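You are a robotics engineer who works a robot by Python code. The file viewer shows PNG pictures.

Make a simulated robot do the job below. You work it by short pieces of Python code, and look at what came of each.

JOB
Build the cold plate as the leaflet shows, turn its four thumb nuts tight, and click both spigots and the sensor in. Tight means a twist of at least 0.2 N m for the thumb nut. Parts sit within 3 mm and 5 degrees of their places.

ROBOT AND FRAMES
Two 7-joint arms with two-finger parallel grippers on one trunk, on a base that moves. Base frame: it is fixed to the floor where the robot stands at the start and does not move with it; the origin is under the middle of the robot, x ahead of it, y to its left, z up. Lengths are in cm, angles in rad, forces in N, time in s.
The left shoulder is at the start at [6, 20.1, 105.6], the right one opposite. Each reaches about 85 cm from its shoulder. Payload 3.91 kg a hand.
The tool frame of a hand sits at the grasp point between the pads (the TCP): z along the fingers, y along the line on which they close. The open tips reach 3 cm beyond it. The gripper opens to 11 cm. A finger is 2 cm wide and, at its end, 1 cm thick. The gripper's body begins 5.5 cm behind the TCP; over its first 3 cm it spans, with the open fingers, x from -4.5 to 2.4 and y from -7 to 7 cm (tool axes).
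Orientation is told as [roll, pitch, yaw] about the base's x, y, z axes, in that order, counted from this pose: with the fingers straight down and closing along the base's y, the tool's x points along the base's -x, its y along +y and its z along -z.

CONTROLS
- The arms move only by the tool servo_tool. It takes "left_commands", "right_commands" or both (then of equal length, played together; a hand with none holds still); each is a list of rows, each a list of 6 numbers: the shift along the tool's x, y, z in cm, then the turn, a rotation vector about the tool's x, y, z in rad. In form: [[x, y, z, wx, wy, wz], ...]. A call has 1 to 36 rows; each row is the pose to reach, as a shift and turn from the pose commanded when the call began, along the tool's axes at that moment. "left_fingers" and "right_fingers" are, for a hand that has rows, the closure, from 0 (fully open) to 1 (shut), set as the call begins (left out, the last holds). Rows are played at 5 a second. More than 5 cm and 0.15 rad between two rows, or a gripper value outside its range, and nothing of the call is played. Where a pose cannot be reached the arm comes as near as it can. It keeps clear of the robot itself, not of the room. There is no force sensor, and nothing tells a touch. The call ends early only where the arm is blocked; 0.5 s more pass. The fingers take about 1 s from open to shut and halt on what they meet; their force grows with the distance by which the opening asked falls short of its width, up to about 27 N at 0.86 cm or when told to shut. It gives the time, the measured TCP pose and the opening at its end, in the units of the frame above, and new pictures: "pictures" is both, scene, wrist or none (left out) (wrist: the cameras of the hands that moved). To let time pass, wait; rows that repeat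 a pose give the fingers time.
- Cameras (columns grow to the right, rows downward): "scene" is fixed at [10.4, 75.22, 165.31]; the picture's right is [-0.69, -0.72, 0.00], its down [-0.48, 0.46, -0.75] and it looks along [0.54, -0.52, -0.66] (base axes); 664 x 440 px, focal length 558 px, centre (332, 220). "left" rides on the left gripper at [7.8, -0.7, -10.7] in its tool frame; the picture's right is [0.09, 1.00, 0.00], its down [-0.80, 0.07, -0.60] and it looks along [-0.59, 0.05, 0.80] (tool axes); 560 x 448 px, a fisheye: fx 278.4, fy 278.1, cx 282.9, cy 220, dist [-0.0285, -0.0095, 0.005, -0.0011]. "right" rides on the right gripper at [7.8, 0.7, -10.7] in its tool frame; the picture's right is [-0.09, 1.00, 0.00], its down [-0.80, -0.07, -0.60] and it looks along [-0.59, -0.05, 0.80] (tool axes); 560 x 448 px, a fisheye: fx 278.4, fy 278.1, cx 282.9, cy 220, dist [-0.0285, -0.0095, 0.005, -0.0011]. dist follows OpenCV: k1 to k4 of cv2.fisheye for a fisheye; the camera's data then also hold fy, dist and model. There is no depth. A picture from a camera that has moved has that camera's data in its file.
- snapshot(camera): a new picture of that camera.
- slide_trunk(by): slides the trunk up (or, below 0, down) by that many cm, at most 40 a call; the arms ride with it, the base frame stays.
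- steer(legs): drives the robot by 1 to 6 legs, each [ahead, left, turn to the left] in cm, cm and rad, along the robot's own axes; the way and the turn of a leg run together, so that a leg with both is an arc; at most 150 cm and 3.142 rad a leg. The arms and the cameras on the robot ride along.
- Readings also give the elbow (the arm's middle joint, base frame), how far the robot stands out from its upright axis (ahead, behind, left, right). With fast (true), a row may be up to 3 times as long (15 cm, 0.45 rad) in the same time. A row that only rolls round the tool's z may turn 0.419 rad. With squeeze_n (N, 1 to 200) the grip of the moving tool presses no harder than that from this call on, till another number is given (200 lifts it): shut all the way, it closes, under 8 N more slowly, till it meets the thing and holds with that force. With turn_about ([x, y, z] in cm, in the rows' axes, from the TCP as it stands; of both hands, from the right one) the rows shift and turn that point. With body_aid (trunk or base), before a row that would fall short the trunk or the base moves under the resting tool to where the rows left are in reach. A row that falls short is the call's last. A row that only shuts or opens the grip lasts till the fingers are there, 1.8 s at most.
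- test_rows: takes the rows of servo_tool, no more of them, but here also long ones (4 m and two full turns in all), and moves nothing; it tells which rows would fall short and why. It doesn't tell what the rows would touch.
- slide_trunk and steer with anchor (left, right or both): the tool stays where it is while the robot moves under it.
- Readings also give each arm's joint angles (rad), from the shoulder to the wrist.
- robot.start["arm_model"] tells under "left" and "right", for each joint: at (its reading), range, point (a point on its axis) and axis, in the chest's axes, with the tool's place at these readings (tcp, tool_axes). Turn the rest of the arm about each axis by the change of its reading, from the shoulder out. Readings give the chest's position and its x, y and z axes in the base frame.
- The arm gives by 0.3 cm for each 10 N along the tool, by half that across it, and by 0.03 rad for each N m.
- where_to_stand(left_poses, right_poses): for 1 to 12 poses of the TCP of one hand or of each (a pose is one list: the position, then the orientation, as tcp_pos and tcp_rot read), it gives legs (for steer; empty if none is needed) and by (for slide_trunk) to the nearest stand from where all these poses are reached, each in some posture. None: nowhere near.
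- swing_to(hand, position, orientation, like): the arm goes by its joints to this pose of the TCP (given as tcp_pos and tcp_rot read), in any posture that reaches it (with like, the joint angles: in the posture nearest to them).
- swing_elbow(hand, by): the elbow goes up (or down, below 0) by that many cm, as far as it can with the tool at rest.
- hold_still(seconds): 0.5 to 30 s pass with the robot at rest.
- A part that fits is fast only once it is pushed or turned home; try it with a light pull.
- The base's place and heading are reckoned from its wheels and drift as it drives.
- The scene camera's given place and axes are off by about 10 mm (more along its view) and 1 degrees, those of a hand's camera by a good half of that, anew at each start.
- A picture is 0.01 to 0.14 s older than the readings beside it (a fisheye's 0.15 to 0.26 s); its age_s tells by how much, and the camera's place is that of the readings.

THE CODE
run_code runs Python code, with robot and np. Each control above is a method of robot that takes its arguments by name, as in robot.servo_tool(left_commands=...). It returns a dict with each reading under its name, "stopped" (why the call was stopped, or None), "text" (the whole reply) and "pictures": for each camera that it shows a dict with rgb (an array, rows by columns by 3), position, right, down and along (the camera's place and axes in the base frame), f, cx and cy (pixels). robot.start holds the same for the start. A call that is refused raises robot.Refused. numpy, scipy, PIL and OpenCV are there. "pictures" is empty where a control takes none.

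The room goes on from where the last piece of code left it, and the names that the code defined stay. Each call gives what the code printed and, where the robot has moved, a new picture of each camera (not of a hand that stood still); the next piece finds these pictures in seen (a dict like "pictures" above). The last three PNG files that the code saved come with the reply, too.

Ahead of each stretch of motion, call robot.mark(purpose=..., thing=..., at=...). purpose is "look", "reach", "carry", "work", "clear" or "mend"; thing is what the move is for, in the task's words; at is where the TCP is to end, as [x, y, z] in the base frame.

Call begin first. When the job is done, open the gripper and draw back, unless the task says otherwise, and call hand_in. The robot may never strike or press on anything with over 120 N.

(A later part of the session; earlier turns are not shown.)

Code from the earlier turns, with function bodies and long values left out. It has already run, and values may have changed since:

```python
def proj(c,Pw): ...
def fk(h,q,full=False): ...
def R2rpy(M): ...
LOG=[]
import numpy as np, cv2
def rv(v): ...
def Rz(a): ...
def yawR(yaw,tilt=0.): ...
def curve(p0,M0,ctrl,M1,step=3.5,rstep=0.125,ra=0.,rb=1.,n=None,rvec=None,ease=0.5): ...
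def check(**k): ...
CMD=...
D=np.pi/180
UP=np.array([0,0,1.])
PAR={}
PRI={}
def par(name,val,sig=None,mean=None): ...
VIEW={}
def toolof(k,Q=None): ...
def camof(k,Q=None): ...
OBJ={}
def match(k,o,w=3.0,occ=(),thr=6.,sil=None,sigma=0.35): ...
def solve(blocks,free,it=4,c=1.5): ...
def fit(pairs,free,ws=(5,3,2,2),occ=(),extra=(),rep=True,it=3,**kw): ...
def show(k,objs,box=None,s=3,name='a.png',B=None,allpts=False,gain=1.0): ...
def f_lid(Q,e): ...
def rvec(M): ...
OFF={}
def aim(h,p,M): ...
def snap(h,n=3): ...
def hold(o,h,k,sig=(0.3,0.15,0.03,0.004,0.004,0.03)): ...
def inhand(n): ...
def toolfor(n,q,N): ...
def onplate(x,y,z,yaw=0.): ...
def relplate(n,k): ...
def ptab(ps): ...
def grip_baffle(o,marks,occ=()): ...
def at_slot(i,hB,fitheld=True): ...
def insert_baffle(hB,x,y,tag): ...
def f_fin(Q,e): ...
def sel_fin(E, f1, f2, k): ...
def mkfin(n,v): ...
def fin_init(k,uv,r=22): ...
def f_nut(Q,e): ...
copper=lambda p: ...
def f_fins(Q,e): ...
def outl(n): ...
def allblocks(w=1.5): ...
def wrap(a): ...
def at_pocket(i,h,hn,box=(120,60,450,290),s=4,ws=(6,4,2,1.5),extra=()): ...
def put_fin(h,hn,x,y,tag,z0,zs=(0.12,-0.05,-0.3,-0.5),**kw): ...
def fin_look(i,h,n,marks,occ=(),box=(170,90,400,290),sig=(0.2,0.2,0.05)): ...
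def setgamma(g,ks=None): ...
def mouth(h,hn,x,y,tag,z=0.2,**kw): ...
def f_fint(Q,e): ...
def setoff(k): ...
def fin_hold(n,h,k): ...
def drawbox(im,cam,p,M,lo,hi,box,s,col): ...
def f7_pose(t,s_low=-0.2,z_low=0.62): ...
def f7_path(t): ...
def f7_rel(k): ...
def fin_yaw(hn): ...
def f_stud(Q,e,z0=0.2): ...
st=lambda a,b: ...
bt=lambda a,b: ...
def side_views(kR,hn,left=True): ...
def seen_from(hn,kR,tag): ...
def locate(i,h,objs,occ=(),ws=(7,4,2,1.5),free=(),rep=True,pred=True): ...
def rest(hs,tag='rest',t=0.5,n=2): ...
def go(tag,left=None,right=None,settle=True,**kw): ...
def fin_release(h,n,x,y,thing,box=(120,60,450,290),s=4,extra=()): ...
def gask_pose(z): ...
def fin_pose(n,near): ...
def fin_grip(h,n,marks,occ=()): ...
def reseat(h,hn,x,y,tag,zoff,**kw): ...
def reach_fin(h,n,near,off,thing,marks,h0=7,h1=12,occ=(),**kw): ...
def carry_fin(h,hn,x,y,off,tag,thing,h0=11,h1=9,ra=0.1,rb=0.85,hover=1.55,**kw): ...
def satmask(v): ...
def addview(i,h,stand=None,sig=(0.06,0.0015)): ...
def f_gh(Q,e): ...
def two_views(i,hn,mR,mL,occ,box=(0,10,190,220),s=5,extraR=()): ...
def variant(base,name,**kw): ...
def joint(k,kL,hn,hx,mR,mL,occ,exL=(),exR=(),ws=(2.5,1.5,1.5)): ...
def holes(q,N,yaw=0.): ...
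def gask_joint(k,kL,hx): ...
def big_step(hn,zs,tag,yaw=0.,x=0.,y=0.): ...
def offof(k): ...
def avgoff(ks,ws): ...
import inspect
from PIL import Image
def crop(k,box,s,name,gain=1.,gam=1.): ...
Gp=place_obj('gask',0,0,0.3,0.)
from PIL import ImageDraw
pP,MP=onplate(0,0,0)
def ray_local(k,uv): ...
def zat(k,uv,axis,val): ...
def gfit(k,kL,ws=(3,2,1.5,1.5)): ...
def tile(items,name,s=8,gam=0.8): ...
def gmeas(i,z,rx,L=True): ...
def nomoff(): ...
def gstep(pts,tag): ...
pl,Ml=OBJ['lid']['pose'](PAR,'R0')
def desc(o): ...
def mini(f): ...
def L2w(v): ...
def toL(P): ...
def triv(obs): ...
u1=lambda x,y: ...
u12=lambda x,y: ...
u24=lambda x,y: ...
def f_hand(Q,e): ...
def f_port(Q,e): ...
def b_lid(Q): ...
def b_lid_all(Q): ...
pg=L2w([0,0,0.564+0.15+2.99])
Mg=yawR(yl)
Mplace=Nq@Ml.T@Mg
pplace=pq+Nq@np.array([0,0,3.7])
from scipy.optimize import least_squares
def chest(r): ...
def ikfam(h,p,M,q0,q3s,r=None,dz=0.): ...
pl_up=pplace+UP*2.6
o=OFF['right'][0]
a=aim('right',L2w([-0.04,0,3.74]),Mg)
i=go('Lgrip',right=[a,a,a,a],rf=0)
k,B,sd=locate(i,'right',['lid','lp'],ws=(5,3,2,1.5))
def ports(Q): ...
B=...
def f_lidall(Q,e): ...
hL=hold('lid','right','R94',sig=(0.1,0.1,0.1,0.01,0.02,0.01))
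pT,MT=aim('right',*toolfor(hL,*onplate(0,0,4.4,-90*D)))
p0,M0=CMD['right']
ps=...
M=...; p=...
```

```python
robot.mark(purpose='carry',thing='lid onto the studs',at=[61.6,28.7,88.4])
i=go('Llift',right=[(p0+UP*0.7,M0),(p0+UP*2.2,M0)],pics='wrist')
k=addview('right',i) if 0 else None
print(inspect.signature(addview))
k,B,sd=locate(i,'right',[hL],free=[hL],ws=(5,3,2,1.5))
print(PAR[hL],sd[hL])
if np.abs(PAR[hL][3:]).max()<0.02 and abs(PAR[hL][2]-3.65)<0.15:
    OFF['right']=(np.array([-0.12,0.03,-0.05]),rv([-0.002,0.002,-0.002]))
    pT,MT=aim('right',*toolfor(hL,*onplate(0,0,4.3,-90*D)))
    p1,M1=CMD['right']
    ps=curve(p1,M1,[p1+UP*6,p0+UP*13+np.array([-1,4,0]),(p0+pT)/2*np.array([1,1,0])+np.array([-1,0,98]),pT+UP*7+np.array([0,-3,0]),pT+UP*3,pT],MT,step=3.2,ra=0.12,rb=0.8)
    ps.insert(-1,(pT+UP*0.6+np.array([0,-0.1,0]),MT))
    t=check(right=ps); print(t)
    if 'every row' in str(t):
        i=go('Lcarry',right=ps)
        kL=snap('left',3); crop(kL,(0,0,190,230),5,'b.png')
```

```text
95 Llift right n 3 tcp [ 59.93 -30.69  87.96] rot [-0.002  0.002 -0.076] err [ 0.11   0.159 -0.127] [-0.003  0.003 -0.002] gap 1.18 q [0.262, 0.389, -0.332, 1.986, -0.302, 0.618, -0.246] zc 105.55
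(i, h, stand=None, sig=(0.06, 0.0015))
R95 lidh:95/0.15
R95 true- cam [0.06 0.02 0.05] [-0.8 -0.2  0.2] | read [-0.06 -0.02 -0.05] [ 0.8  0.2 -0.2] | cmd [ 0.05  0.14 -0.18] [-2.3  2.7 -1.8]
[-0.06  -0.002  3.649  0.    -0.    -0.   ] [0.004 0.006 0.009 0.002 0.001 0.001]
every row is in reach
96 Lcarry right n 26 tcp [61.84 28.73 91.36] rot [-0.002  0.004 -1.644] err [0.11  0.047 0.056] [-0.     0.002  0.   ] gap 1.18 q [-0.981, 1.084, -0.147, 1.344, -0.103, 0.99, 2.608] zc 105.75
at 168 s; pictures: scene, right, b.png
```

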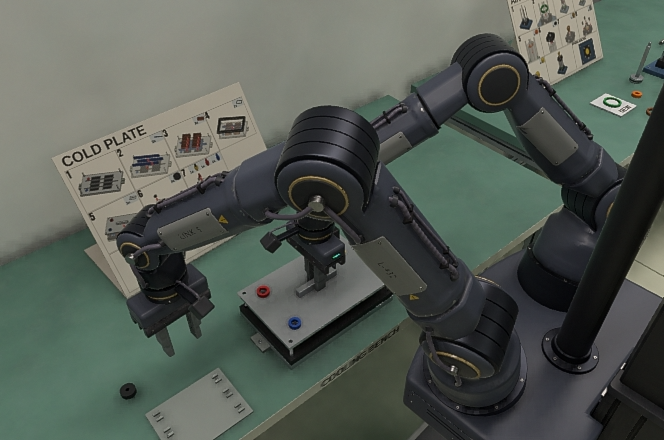

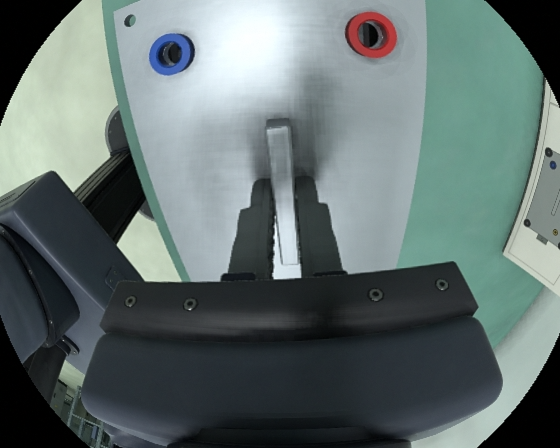

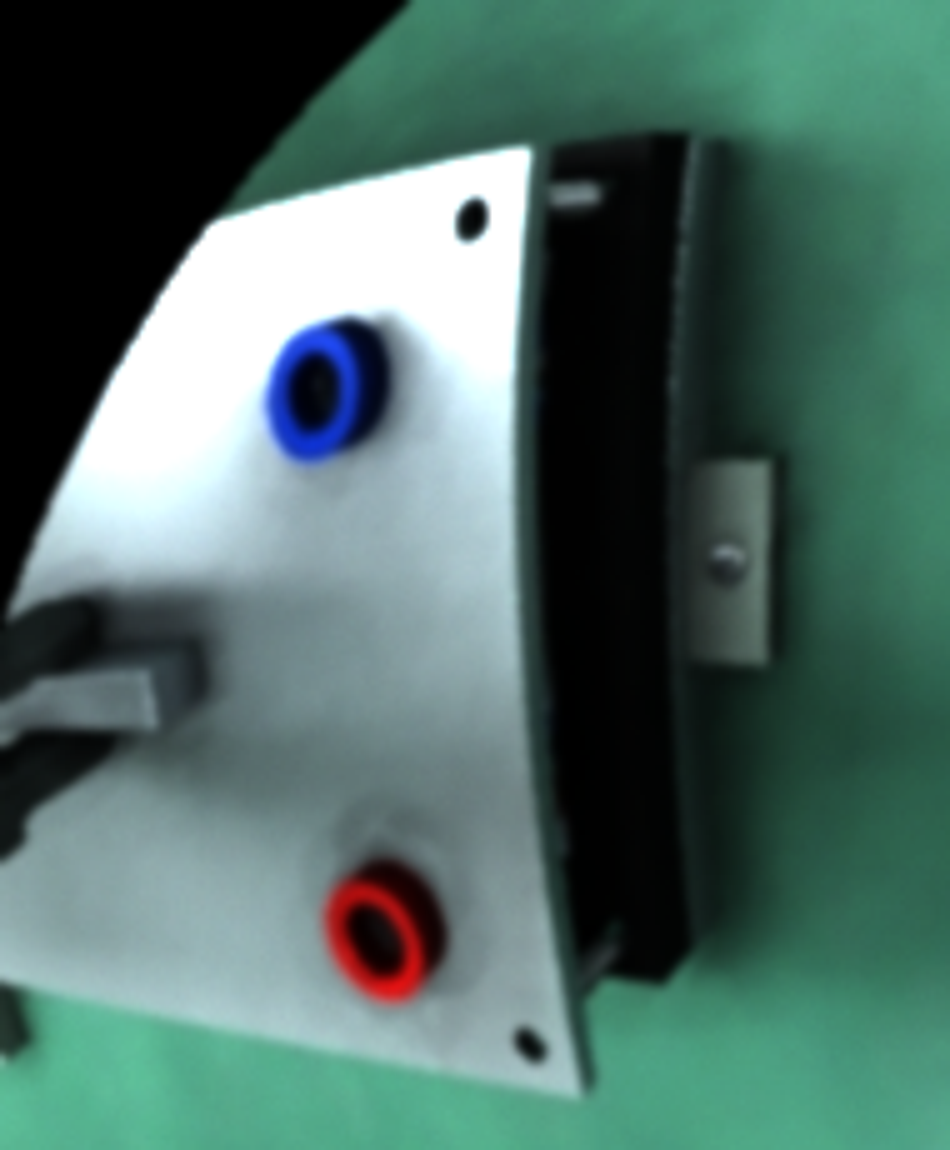

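```python
def lidmeas(i,kL=None,kprev='L92',sh=True):
    k=addview(i,'right',sig=(0.12,0.0015))
    kL=kL or snap('left',3); PAR['n'+kL]=PAR['n'+kprev].copy()
    fit([(k,hL)],[hL],ws=(3,2,1.5))
    hx=seen_from(hL,k,'x'); OBJ[hx]['nogrip']=False
    fit([(kL,o) for o in ['plate','rack','N1','stud',Gp]],['n'+kL],ws=(4,2,1.5),occ=[Gp,hx])
    for w in (5,4,3,2,1.5,1.5):
        Bs=[match(k,hL,min(w,2),[])]+[match(kL,o,min(w,2),[Gp,hx]) for o in ['plate','rack','N1','stud',Gp]]+[match(kL,hx,w,[])]
        Bs=[b for b in Bs if b]; sd=solve(Bs,['n'+k,'n'+kL,hL],it=2)
    print([(b['k'],b['o'],len(b['I']),round(float(np.median(np.abs(b['f'](PAR)))*.35*1.48),2)) for b in Bs])
    q,N=relplate(hL,k); N=N@Rz(90*D); print('lid',q,rvec(N),'sd',sd['n'+k],'inhand',PAR[hL]); holes(q,N)
    p,M=toolof(k); v=VIEW[k]; print('true-read',p-v['pr'],rvec(M@v['Mr'].T),'true-cmd',offof(k))
    if sh:
        show(kL,['plate','stud',hx,Gp],(0,0,190,230),5,'b.png',B=Bs); crop(k,(105,0,165,45),16,'c.png',1.2,0.6)
    return k,kL,q,N
k,kL,q,N=lidmeas(96,'L97')
```

```text
R96 lidh:135/0.14
L97 plate:8/0.86 rack:47/0.10 N1:36/0.27 stud:9/0.40 gaskp:16/0.42
[('R96', 'lidh', 135, 0.14), ('L97', 'plate', 8, 0.78), ('L97', 'rack', 47, 0.11), ('L97', 'N1', 36, 0.28), ('L97', 'stud', 9, 0.35), ('L97', 'gaskp', 20, 0.53), ('L97', 'lidhx', 130, 0.19)]
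lid [0.161 0.009 4.365] [ 0.    -0.003  0.003] sd [0.019 0.02  0.029 0.001 0.001 0.001] inhand [-0.067 -0.008  3.647 -0.001 -0.001 -0.   ]
  [[0.12, 0.03, 4.39], [0.2, 0.03, 4.39]]
  [[0.12, -0.02, 4.34], [0.2, -0.02, 4.34]]
true-read [-0.07  -0.013 -0.043] [-0.001 -0.002  0.001] true-cmd (array([0.04 , 0.034, 0.013]), array([-0.002,  0.   ,  0.001]))
at 168 s; pictures: b.png, c.png
```

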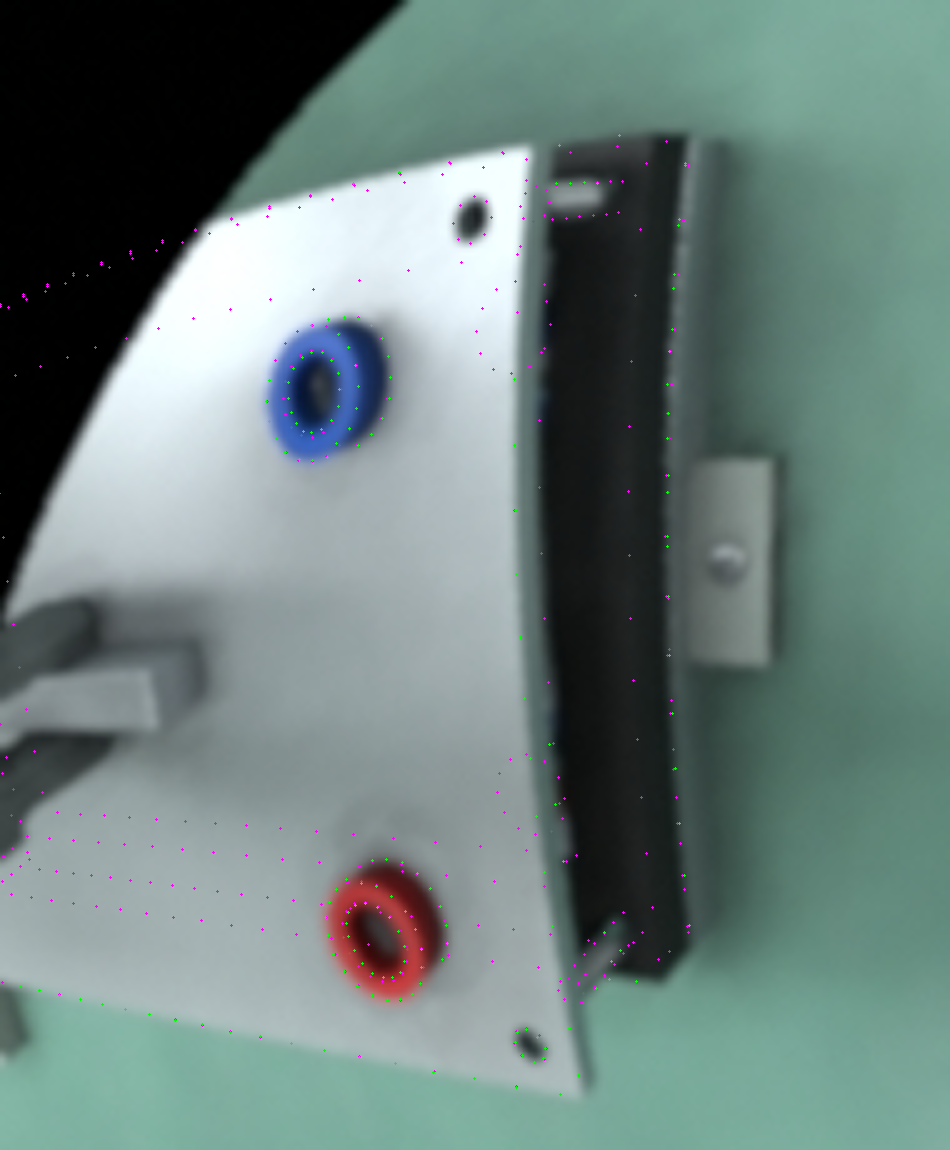

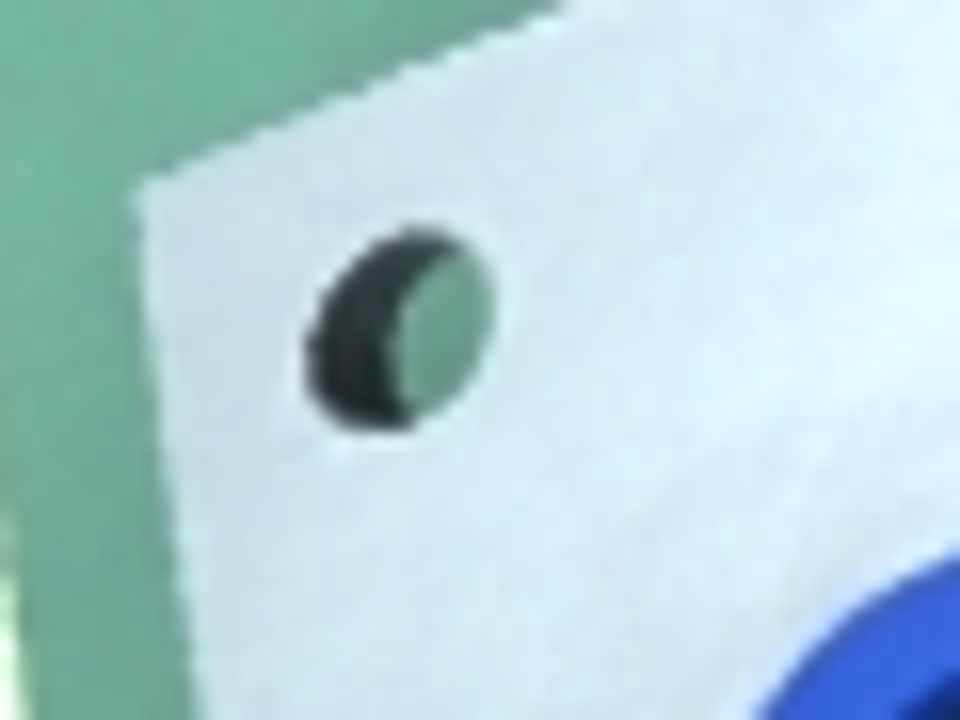

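```python
def lstep(pts,tag,**kw):
    return go(tag,right=[aim('right',*toolfor(hL,*onplate(x,y,z,-90*D+w))) for x,y,z,w in pts],**kw)
setoff('R96')
i=lstep([(0,0,3.85,0),(0,0,3.5,0)],'Lmouth',pics='wrist')
k,kL,q,N=lidmeas(i,kprev='L97')
```

```text
98 Lmouth right n 3 tcp [61.68 28.76 90.5 ] rot [ 0.001  0.002 -1.65 ] err [0.098 0.074 0.061] [-0.002 -0.005 -0.002] gap 1.18 q [-0.983, 1.098, -0.15, 1.354, -0.099, 0.969, 2.616] zc 105.75
R98 lidh:135/0.14
L99 plate:8/0.73 rack:47/0.09 N1:36/0.29 stud:4/0.62 gaskp:16/0.37
[('R98', 'lidh', 135, 0.15), ('L99', 'plate', 8, 0.76), ('L99', 'rack', 47, 0.09), ('L99', 'N1', 36, 0.29), ('L99', 'stud', 6, 0.71), ('L99', 'gaskp', 16, 0.41), ('L99', 'lidhx', 132, 0.19)]
lid [-0.015  0.034  3.673] [-0.    -0.005 -0.005] sd [0.02  0.019 0.03  0.001 0.001 0.001] inhand [-0.066 -0.009  3.647 -0.001 -0.    -0.   ]
  [[0.04, 0.0, 3.71], [-0.07, 0.0, 3.71]]
  [[0.04, 0.07, 3.64], [-0.07, 0.07, 3.64]]
true-read [-0.085 -0.004  0.125] [ 0.     0.    -0.001] true-cmd (array([0.013, 0.07 , 0.187]), array([-0.002, -0.004, -0.003]))
at 169 s; pictures: scene, right, b.png, c.png
```

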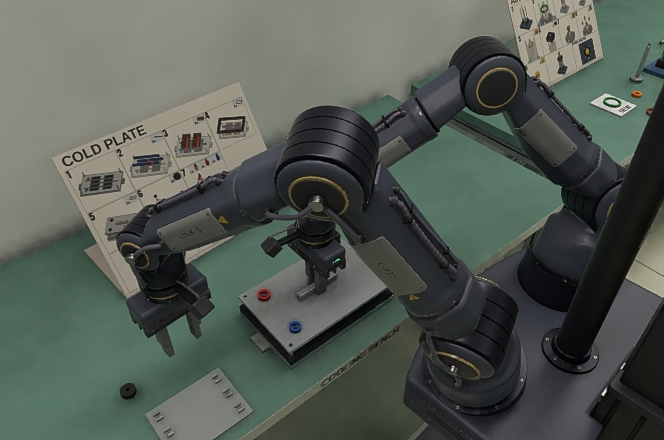

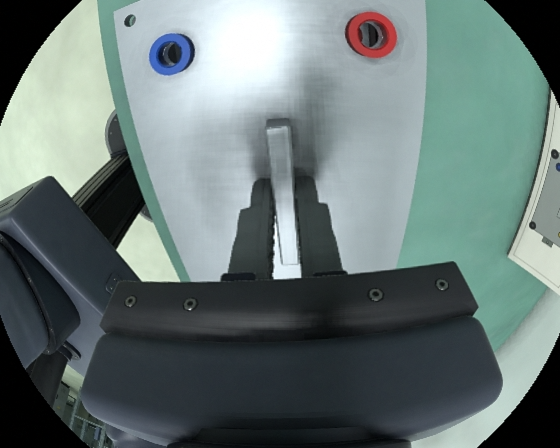

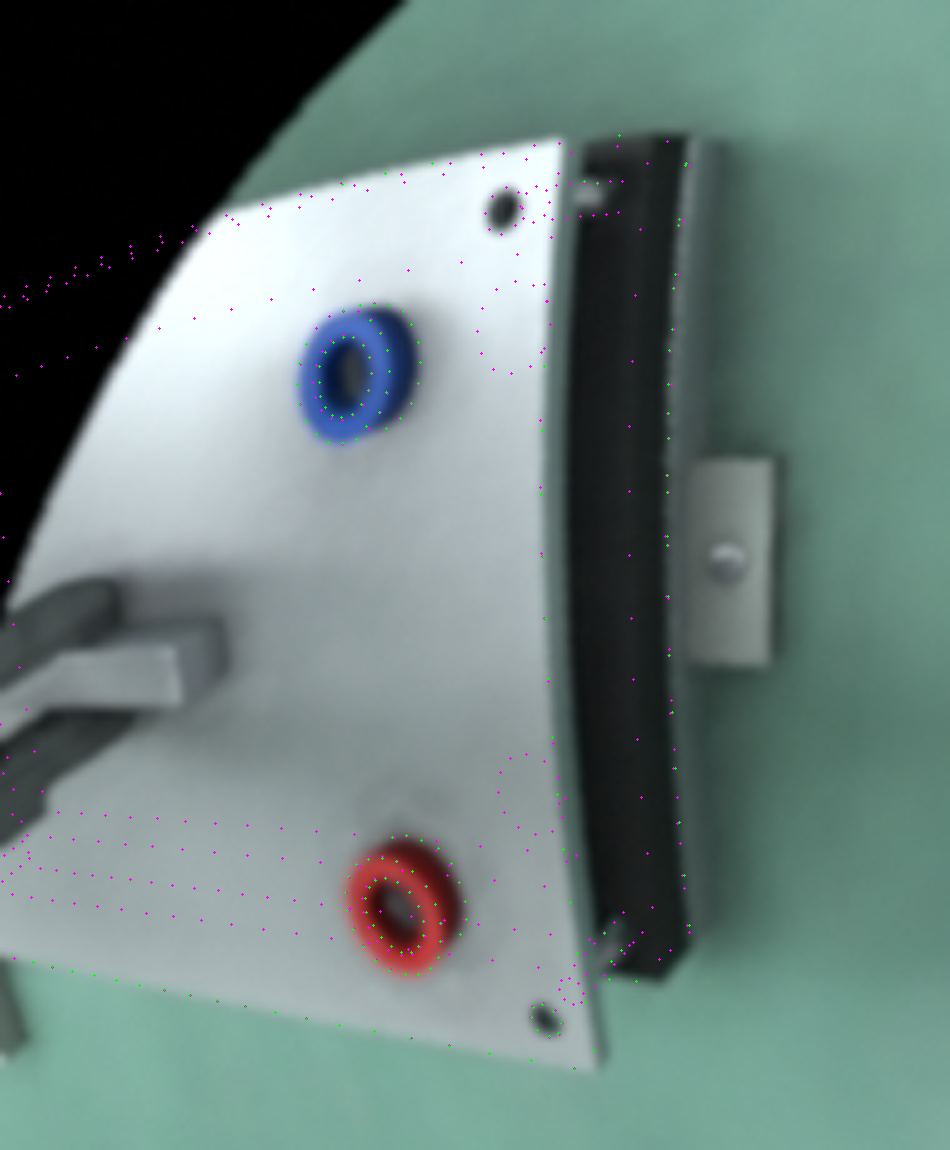

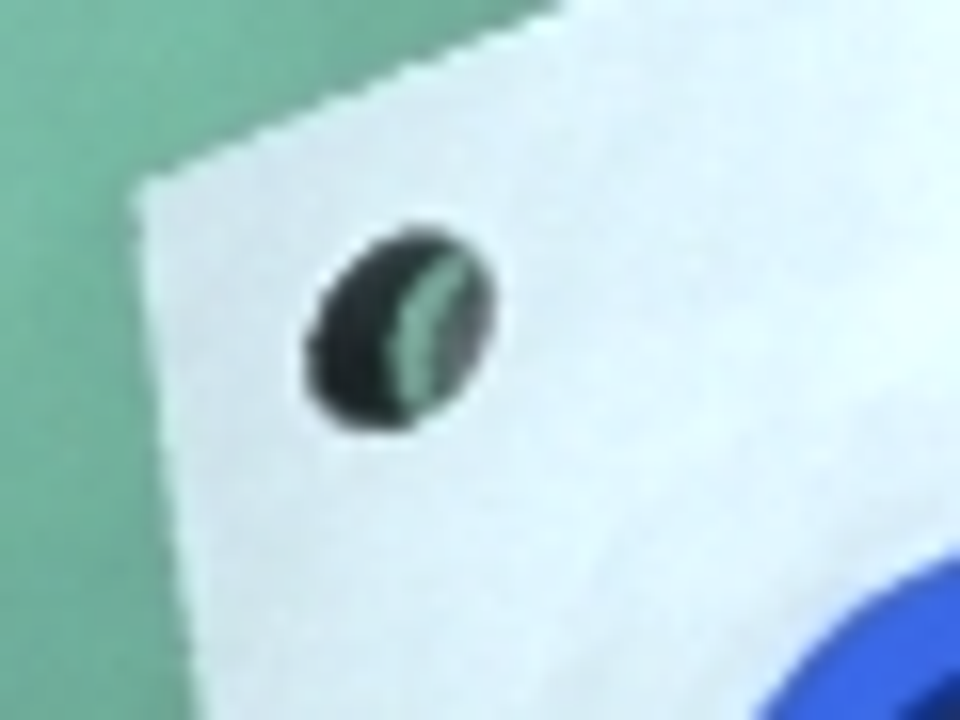

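```python
show('R98',['stud'],(115,5,150,35),24,'c.png')
avgoff(['R96','R98'],[0.3,0.7])
def follow(i,h='right'):
    return LOG[i]['r'][h+'_tcp_pos'][2]-CMD[h][0][2]
i=lstep([(0,0,3.25,0),(0,0,2.8,0)],'Lon',pics='wrist'); print(follow(i))
if follow(i)<0.22:
    i=lstep([(0,0,2.2,0),(0,0,1.55,0)],'Lon2',pics='wrist'); print(follow(i))
k,kL,q,N=lidmeas(i,kprev='L99')
```

```text
off [0.021 0.059 0.135] [-0.002 -0.003 -0.002]
100 Lon right n 3 tcp [61.61 28.69 89.55] rot [-0.006  0.012 -1.644] err [ 0.008  0.029 -0.068] [ 0.008 -0.002  0.   ] gap 1.18 q [-0.972, 1.108, -0.145, 1.365, -0.096, 0.941, 2.604] zc 105.75
-0.06760587546297359
101 Lon2 right n 3 tcp [61.54 28.7  88.9 ] rot [-0.004  0.005 -1.644] err [-0.062  0.039  0.532] [ 0.001 -0.003  0.   ] gap 1.18 q [-0.974, 1.126, -0.148, 1.361, -0.098, 0.932, 2.608] zc 105.78
0.5323941245370349
R101 lidh:135/0.14
L102 plate:8/0.78 rack:47/0.08 N1:36/0.27 stud:6/1.04 gaskp:14/0.33
[('R101', 'lidh', 135, 0.16), ('L102', 'plate', 8, 0.8), ('L102', 'rack', 47, 0.09), ('L102', 'N1', 36, 0.28), ('L102', 'stud', 6, 1.02), ('L102', 'gaskp', 14, 0.33), ('L102', 'lidhx', 138, 0.24)]
lid [-0.139 -0.019  1.934] [-0.    -0.003 -0.001] sd [0.021 0.019 0.031 0.001 0.001 0.001] inhand [-0.067 -0.009  3.65  -0.004 -0.003  0.003]
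  [[-0.13, -0.03, 1.95], [-0.15, -0.03, 1.96]]
  [[-0.13, -0.01, 1.91], [-0.15, -0.01, 1.91]]
true-read [-0.06   0.002 -0.01 ] [-0.    -0.001 -0.   ] true-cmd (array([-0.122,  0.041,  0.522]), array([ 0.001, -0.004, -0.   ]))
at 170 s; pictures: scene, right, b.png, c.png
```

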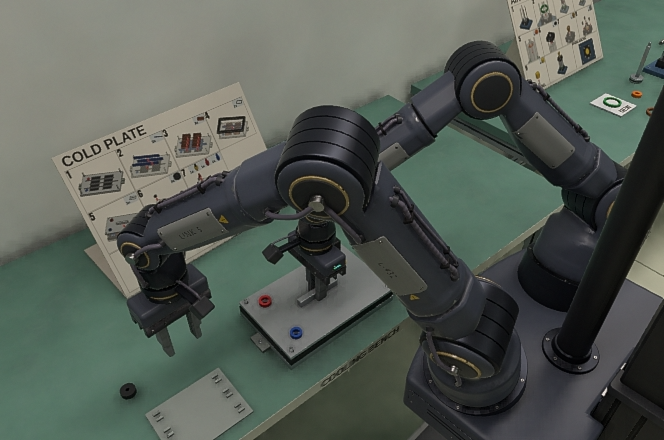

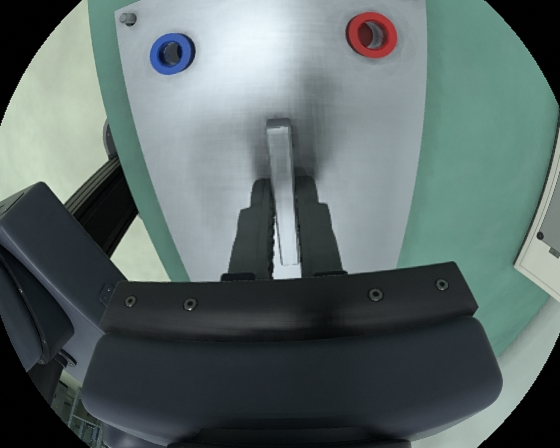

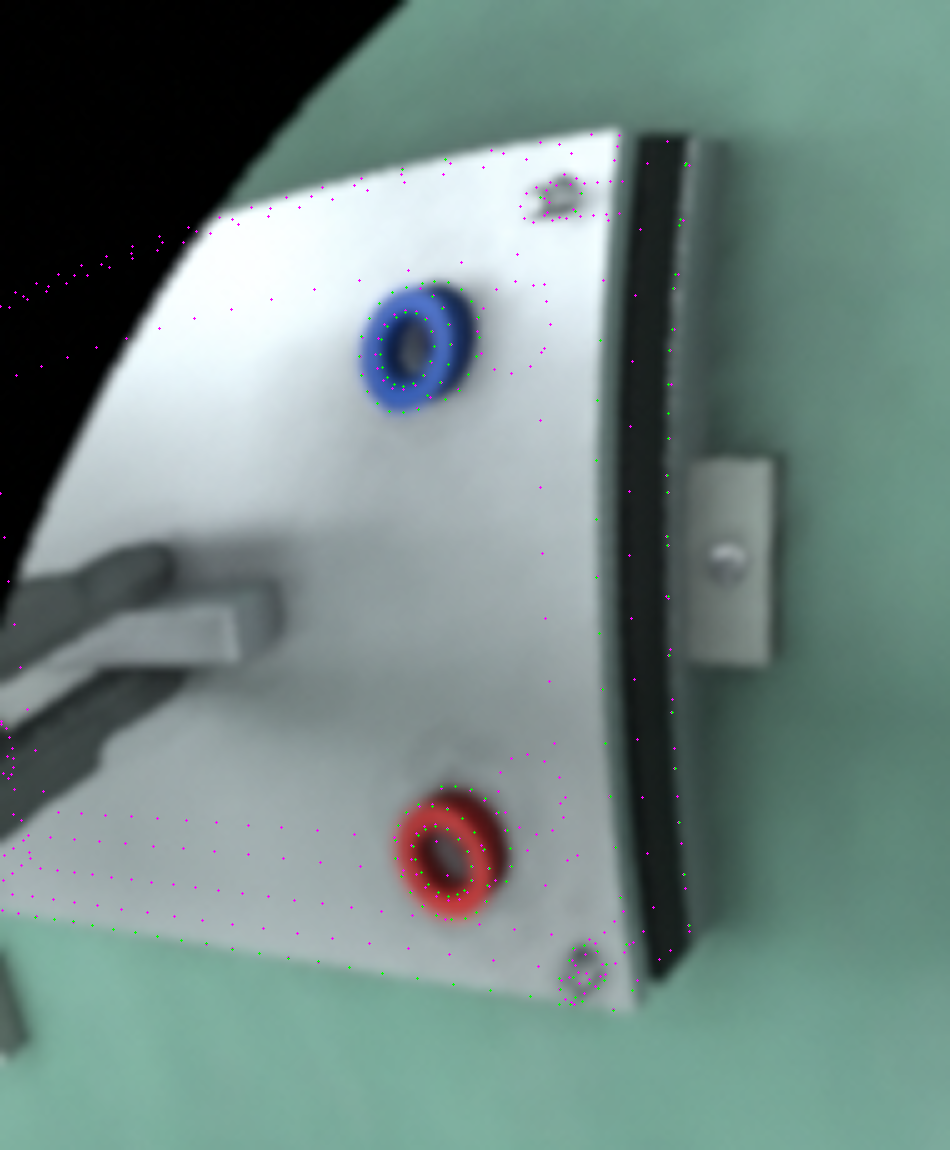

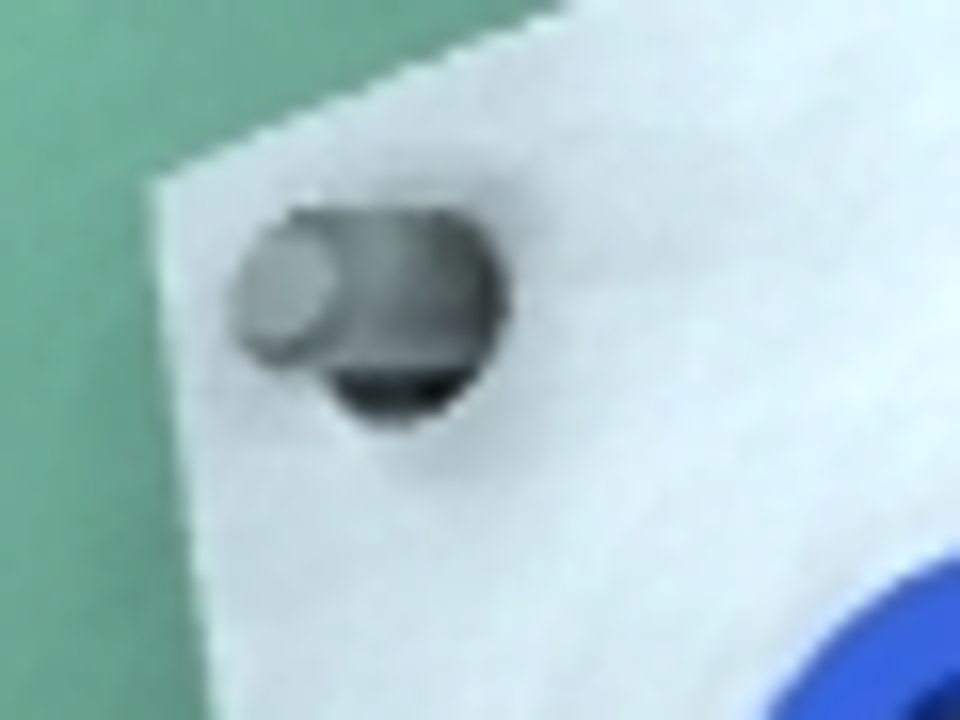

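```python
robot.mark(purpose='mend',thing='lid: centre it and ease it past the seam of the studs',at=[61.6,28.7,88.3])
avgoff(['R96','R98'],[0.3,0.7]); OFF['right']=(np.array([0.0,0.05,0.05]),rv([0.001,-0.003,-0.001]))
i=lstep([(0.08,0,1.9,0),(0.13,0,1.6,0)],'Lslide',pics='wrist'); print(follow(i))
if LOG[i]['r']['right_tcp_pos'][2]<88.72:
    robot.mark(purpose='carry',thing='lid down on to the gasket',at=[61.6,28.7,88.3])
    i=lstep([(0.05,0,1.2,0)],'Lseat',pics='wrist'); print(follow(i))
k,kL,q,N=lidmeas(i,kprev='L102')
```

```text
off [0.021 0.059 0.135] [-0.002 -0.003 -0.002]
103 Lslide right n 3 tcp [61.54 28.7  88.9 ] rot [-0.004  0.005 -1.644] err [-0.221  0.05   0.395] [ 0.001 -0.005 -0.002] gap 1.18 q [-0.974, 1.124, -0.15, 1.361, -0.096, 0.932, 2.608] zc 105.76
0.3946316122215734
R103 lidh:135/0.13
L104 plate:8/0.88 rack:47/0.09 N1:34/0.23 stud:6/1.03 gaskp:14/0.36
[('R103', 'lidh', 135, 0.15), ('L104', 'plate', 8, 0.91), ('L104', 'rack', 47, 0.09), ('L104', 'N1', 34, 0.24), ('L104', 'stud', 6, 1.01), ('L104', 'gaskp', 14, 0.36), ('L104', 'lidhx', 127, 0.22)]
lid [-0.149 -0.009  1.912] [-0.001 -0.004 -0.001] sd [0.022 0.021 0.033 0.001 0.001 0.001] inhand [-0.068 -0.01   3.65  -0.004 -0.003  0.003]
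  [[-0.14, -0.02, 1.93], [-0.16, -0.02, 1.95]]
  [[-0.14, -0.0, 1.88], [-0.16, -0.0, 1.89]]
true-read [-0.07   0.015 -0.033] [-0.    -0.001 -0.   ] true-cmd (array([-0.291,  0.065,  0.362]), array([ 0.   , -0.006, -0.002]))
at 171 s; pictures: scene, b.png, c.png
```

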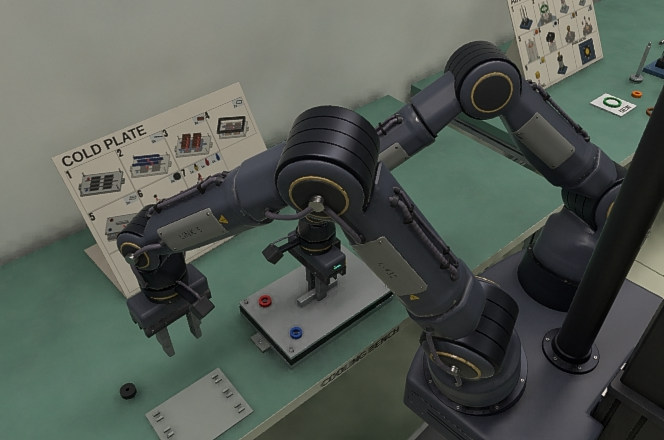

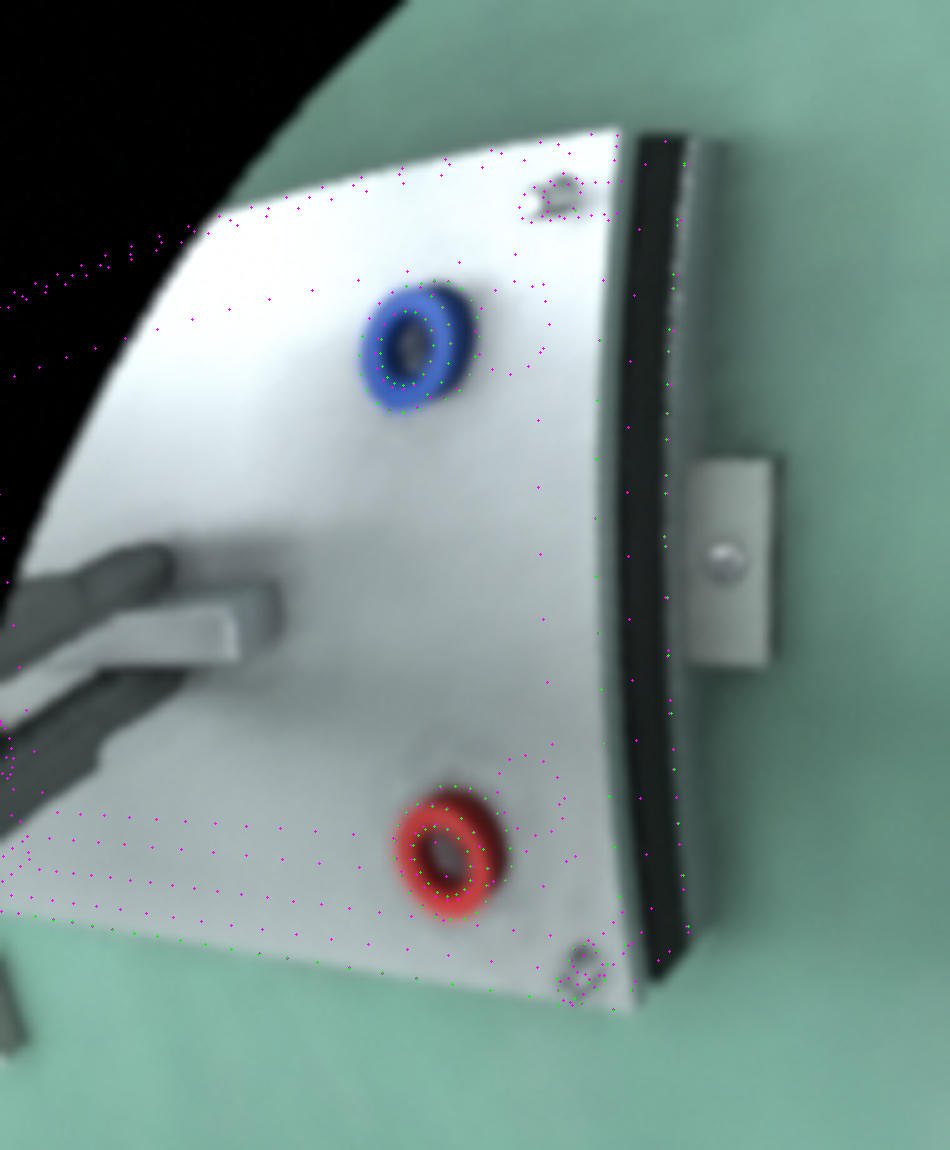

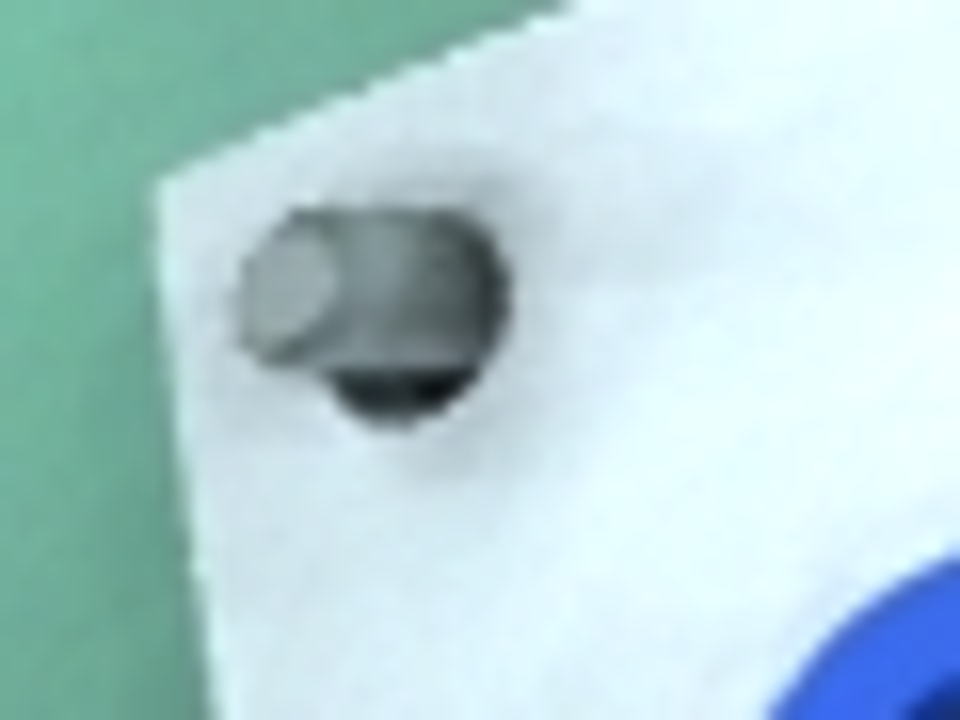

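```python
def draw(k,curves,box,s,name,gain=1.,gam=0.6):
    a=np.asarray(VIEW[k]['img'],float); a=a*255 if a.max()<=1.5 else a
    a=np.clip(255*(a/255*gain)**gam,0,255).astype(np.uint8); x0,y0,x1,y1=box
    im=Image.fromarray(a[y0:y1,x0:x1]).resize(((x1-x0)*s,(y1-y0)*s),Image.BICUBIC); d=ImageDraw.Draw(im); c=camof(k)
    for P,col in curves:
        uv=np.array(proj(c,np.array(P))).reshape(len(P),-1)[:,:2]
        for u,v in uv: x=(u+.5-x0)*s; y=(v+.5-y0)*s; d.ellipse([x-1.5,y-1.5,x+1.5,y+1.5],fill=col)
    im.save(name)
def ring(p,M,r,n=36): return [p+M@np.array([r*np.cos(t),r*np.sin(t),0]) for t in np.linspace(0,2*np.pi,n,endpoint=False)]
def studview(k,name):
    q,N=OBJ[hL]['pose'](PAR,k); qz=relplate(hL,k)[0][2]
    cs=[(ring(onplate(-7.098,11.508,z)[0],MP,r),c) for z,r,c in ((3.3,0.23,'red'),(3.23,0.3,'orange'),(qz+0.564,0.3,'yellow'))]
    cs+=[(ring(q+N@np.array([-11.473,-7.082,z]),N,0.385),c) for z,c in ((0.564,'magenta'),(0,'cyan'))]
    draw(k,cs,(115,8,145,32),36,name)
studview('R103','a.png'); studview('R98','b.png')
```

```text
at 171 s; pictures: a.png, b.png
```

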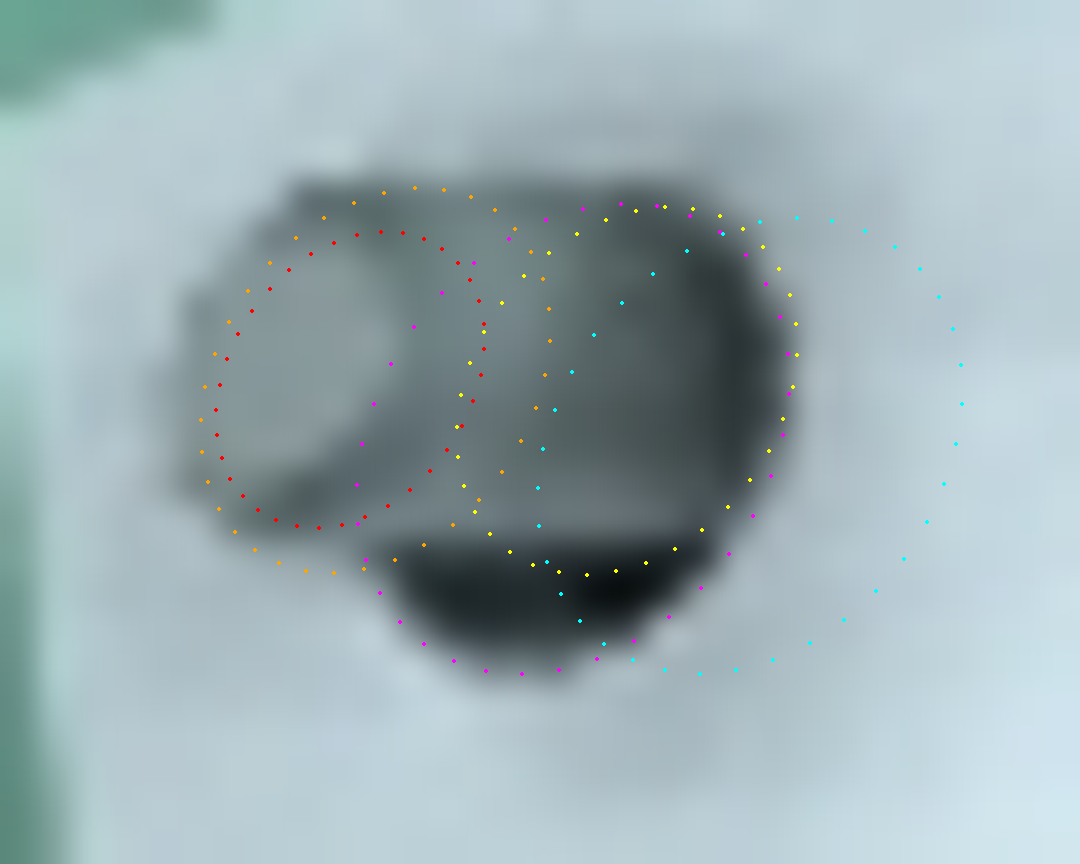

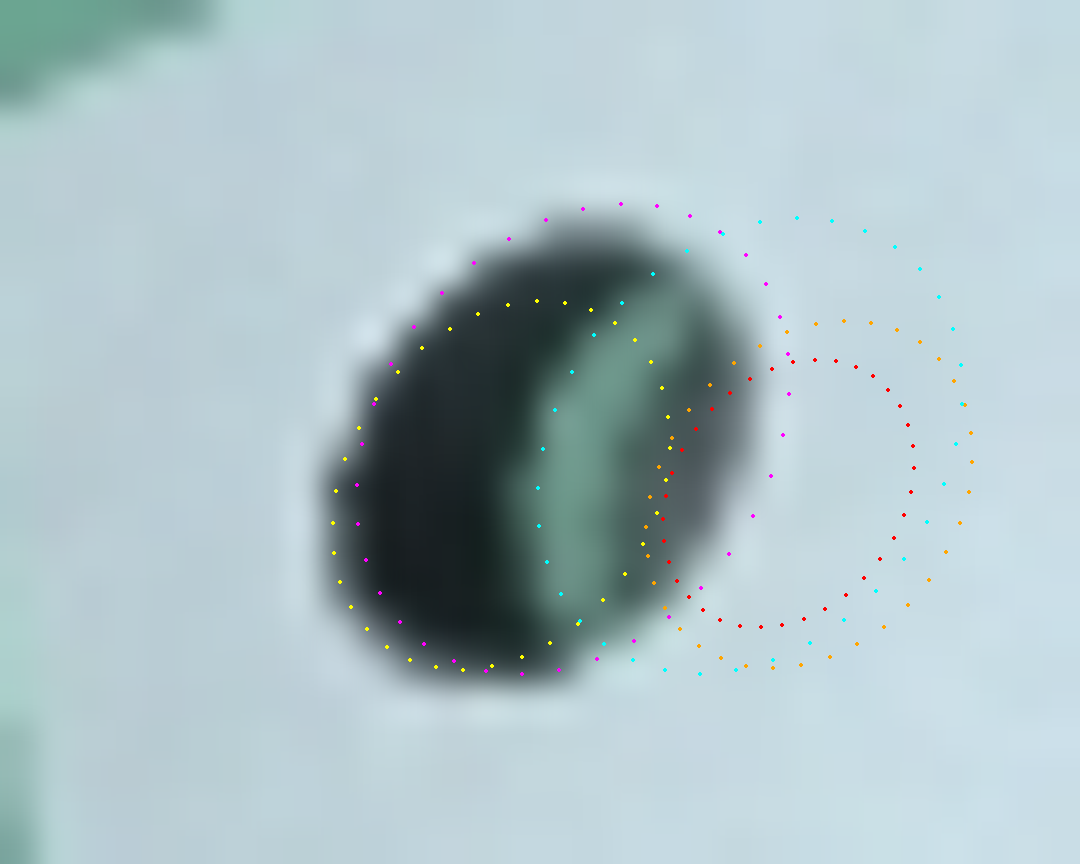

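```python
OFF['right']=(np.array([0.0,0.05,0.05]),rv([0.001,-0.003,-0.001]))
i=lstep([(0.09,0.04,2.15,0)],'Lfree',pics='wrist'); print(follow(i))
k,kL,q,N=lidmeas(i,kprev='L102'); studview(k,'a.png')
```

```text
105 Lfree right n 2 tcp [61.55 28.69 89.09] rot [-0.003  0.007 -1.644] err [-0.176 -0.002  0.034] [ 0.002 -0.007 -0.002] gap 1.18 q [-0.974, 1.121, -0.148, 1.365, -0.094, 0.934, 2.606] zc 105.73
0.03444343979852249
R105 lidh:134/0.13
L106 plate:8/0.92 rack:47/0.10 N1:37/0.19 stud:11/0.84 gaskp:14/0.38
[('R105', 'lidh', 134, 0.13), ('L106', 'plate', 8, 0.97), ('L106', 'rack', 47, 0.11), ('L106', 'N1', 36, 0.19), ('L106', 'stud', 11, 0.8), ('L106', 'gaskp', 14, 0.37), ('L106', 'lidhx', 149, 0.18)]
lid [-0.132 -0.013  1.924] [-0.001 -0.003 -0.001] sd [0.018 0.018 0.029 0.001 0.001 0.001] inhand [-0.069 -0.011  3.647 -0.005 -0.004  0.003]
  [[-0.12, -0.02, 1.94], [-0.14, -0.02, 1.95]]
  [[-0.12, -0.01, 1.89], [-0.14, -0.01, 1.91]]
true-read [-0.056  0.017 -0.214] [-0.001  0.002  0.   ] true-cmd (array([-0.232,  0.014, -0.179]), array([ 0.001, -0.005, -0.002]))
at 171 s; pictures: scene, b.png, c.png, a.png
```

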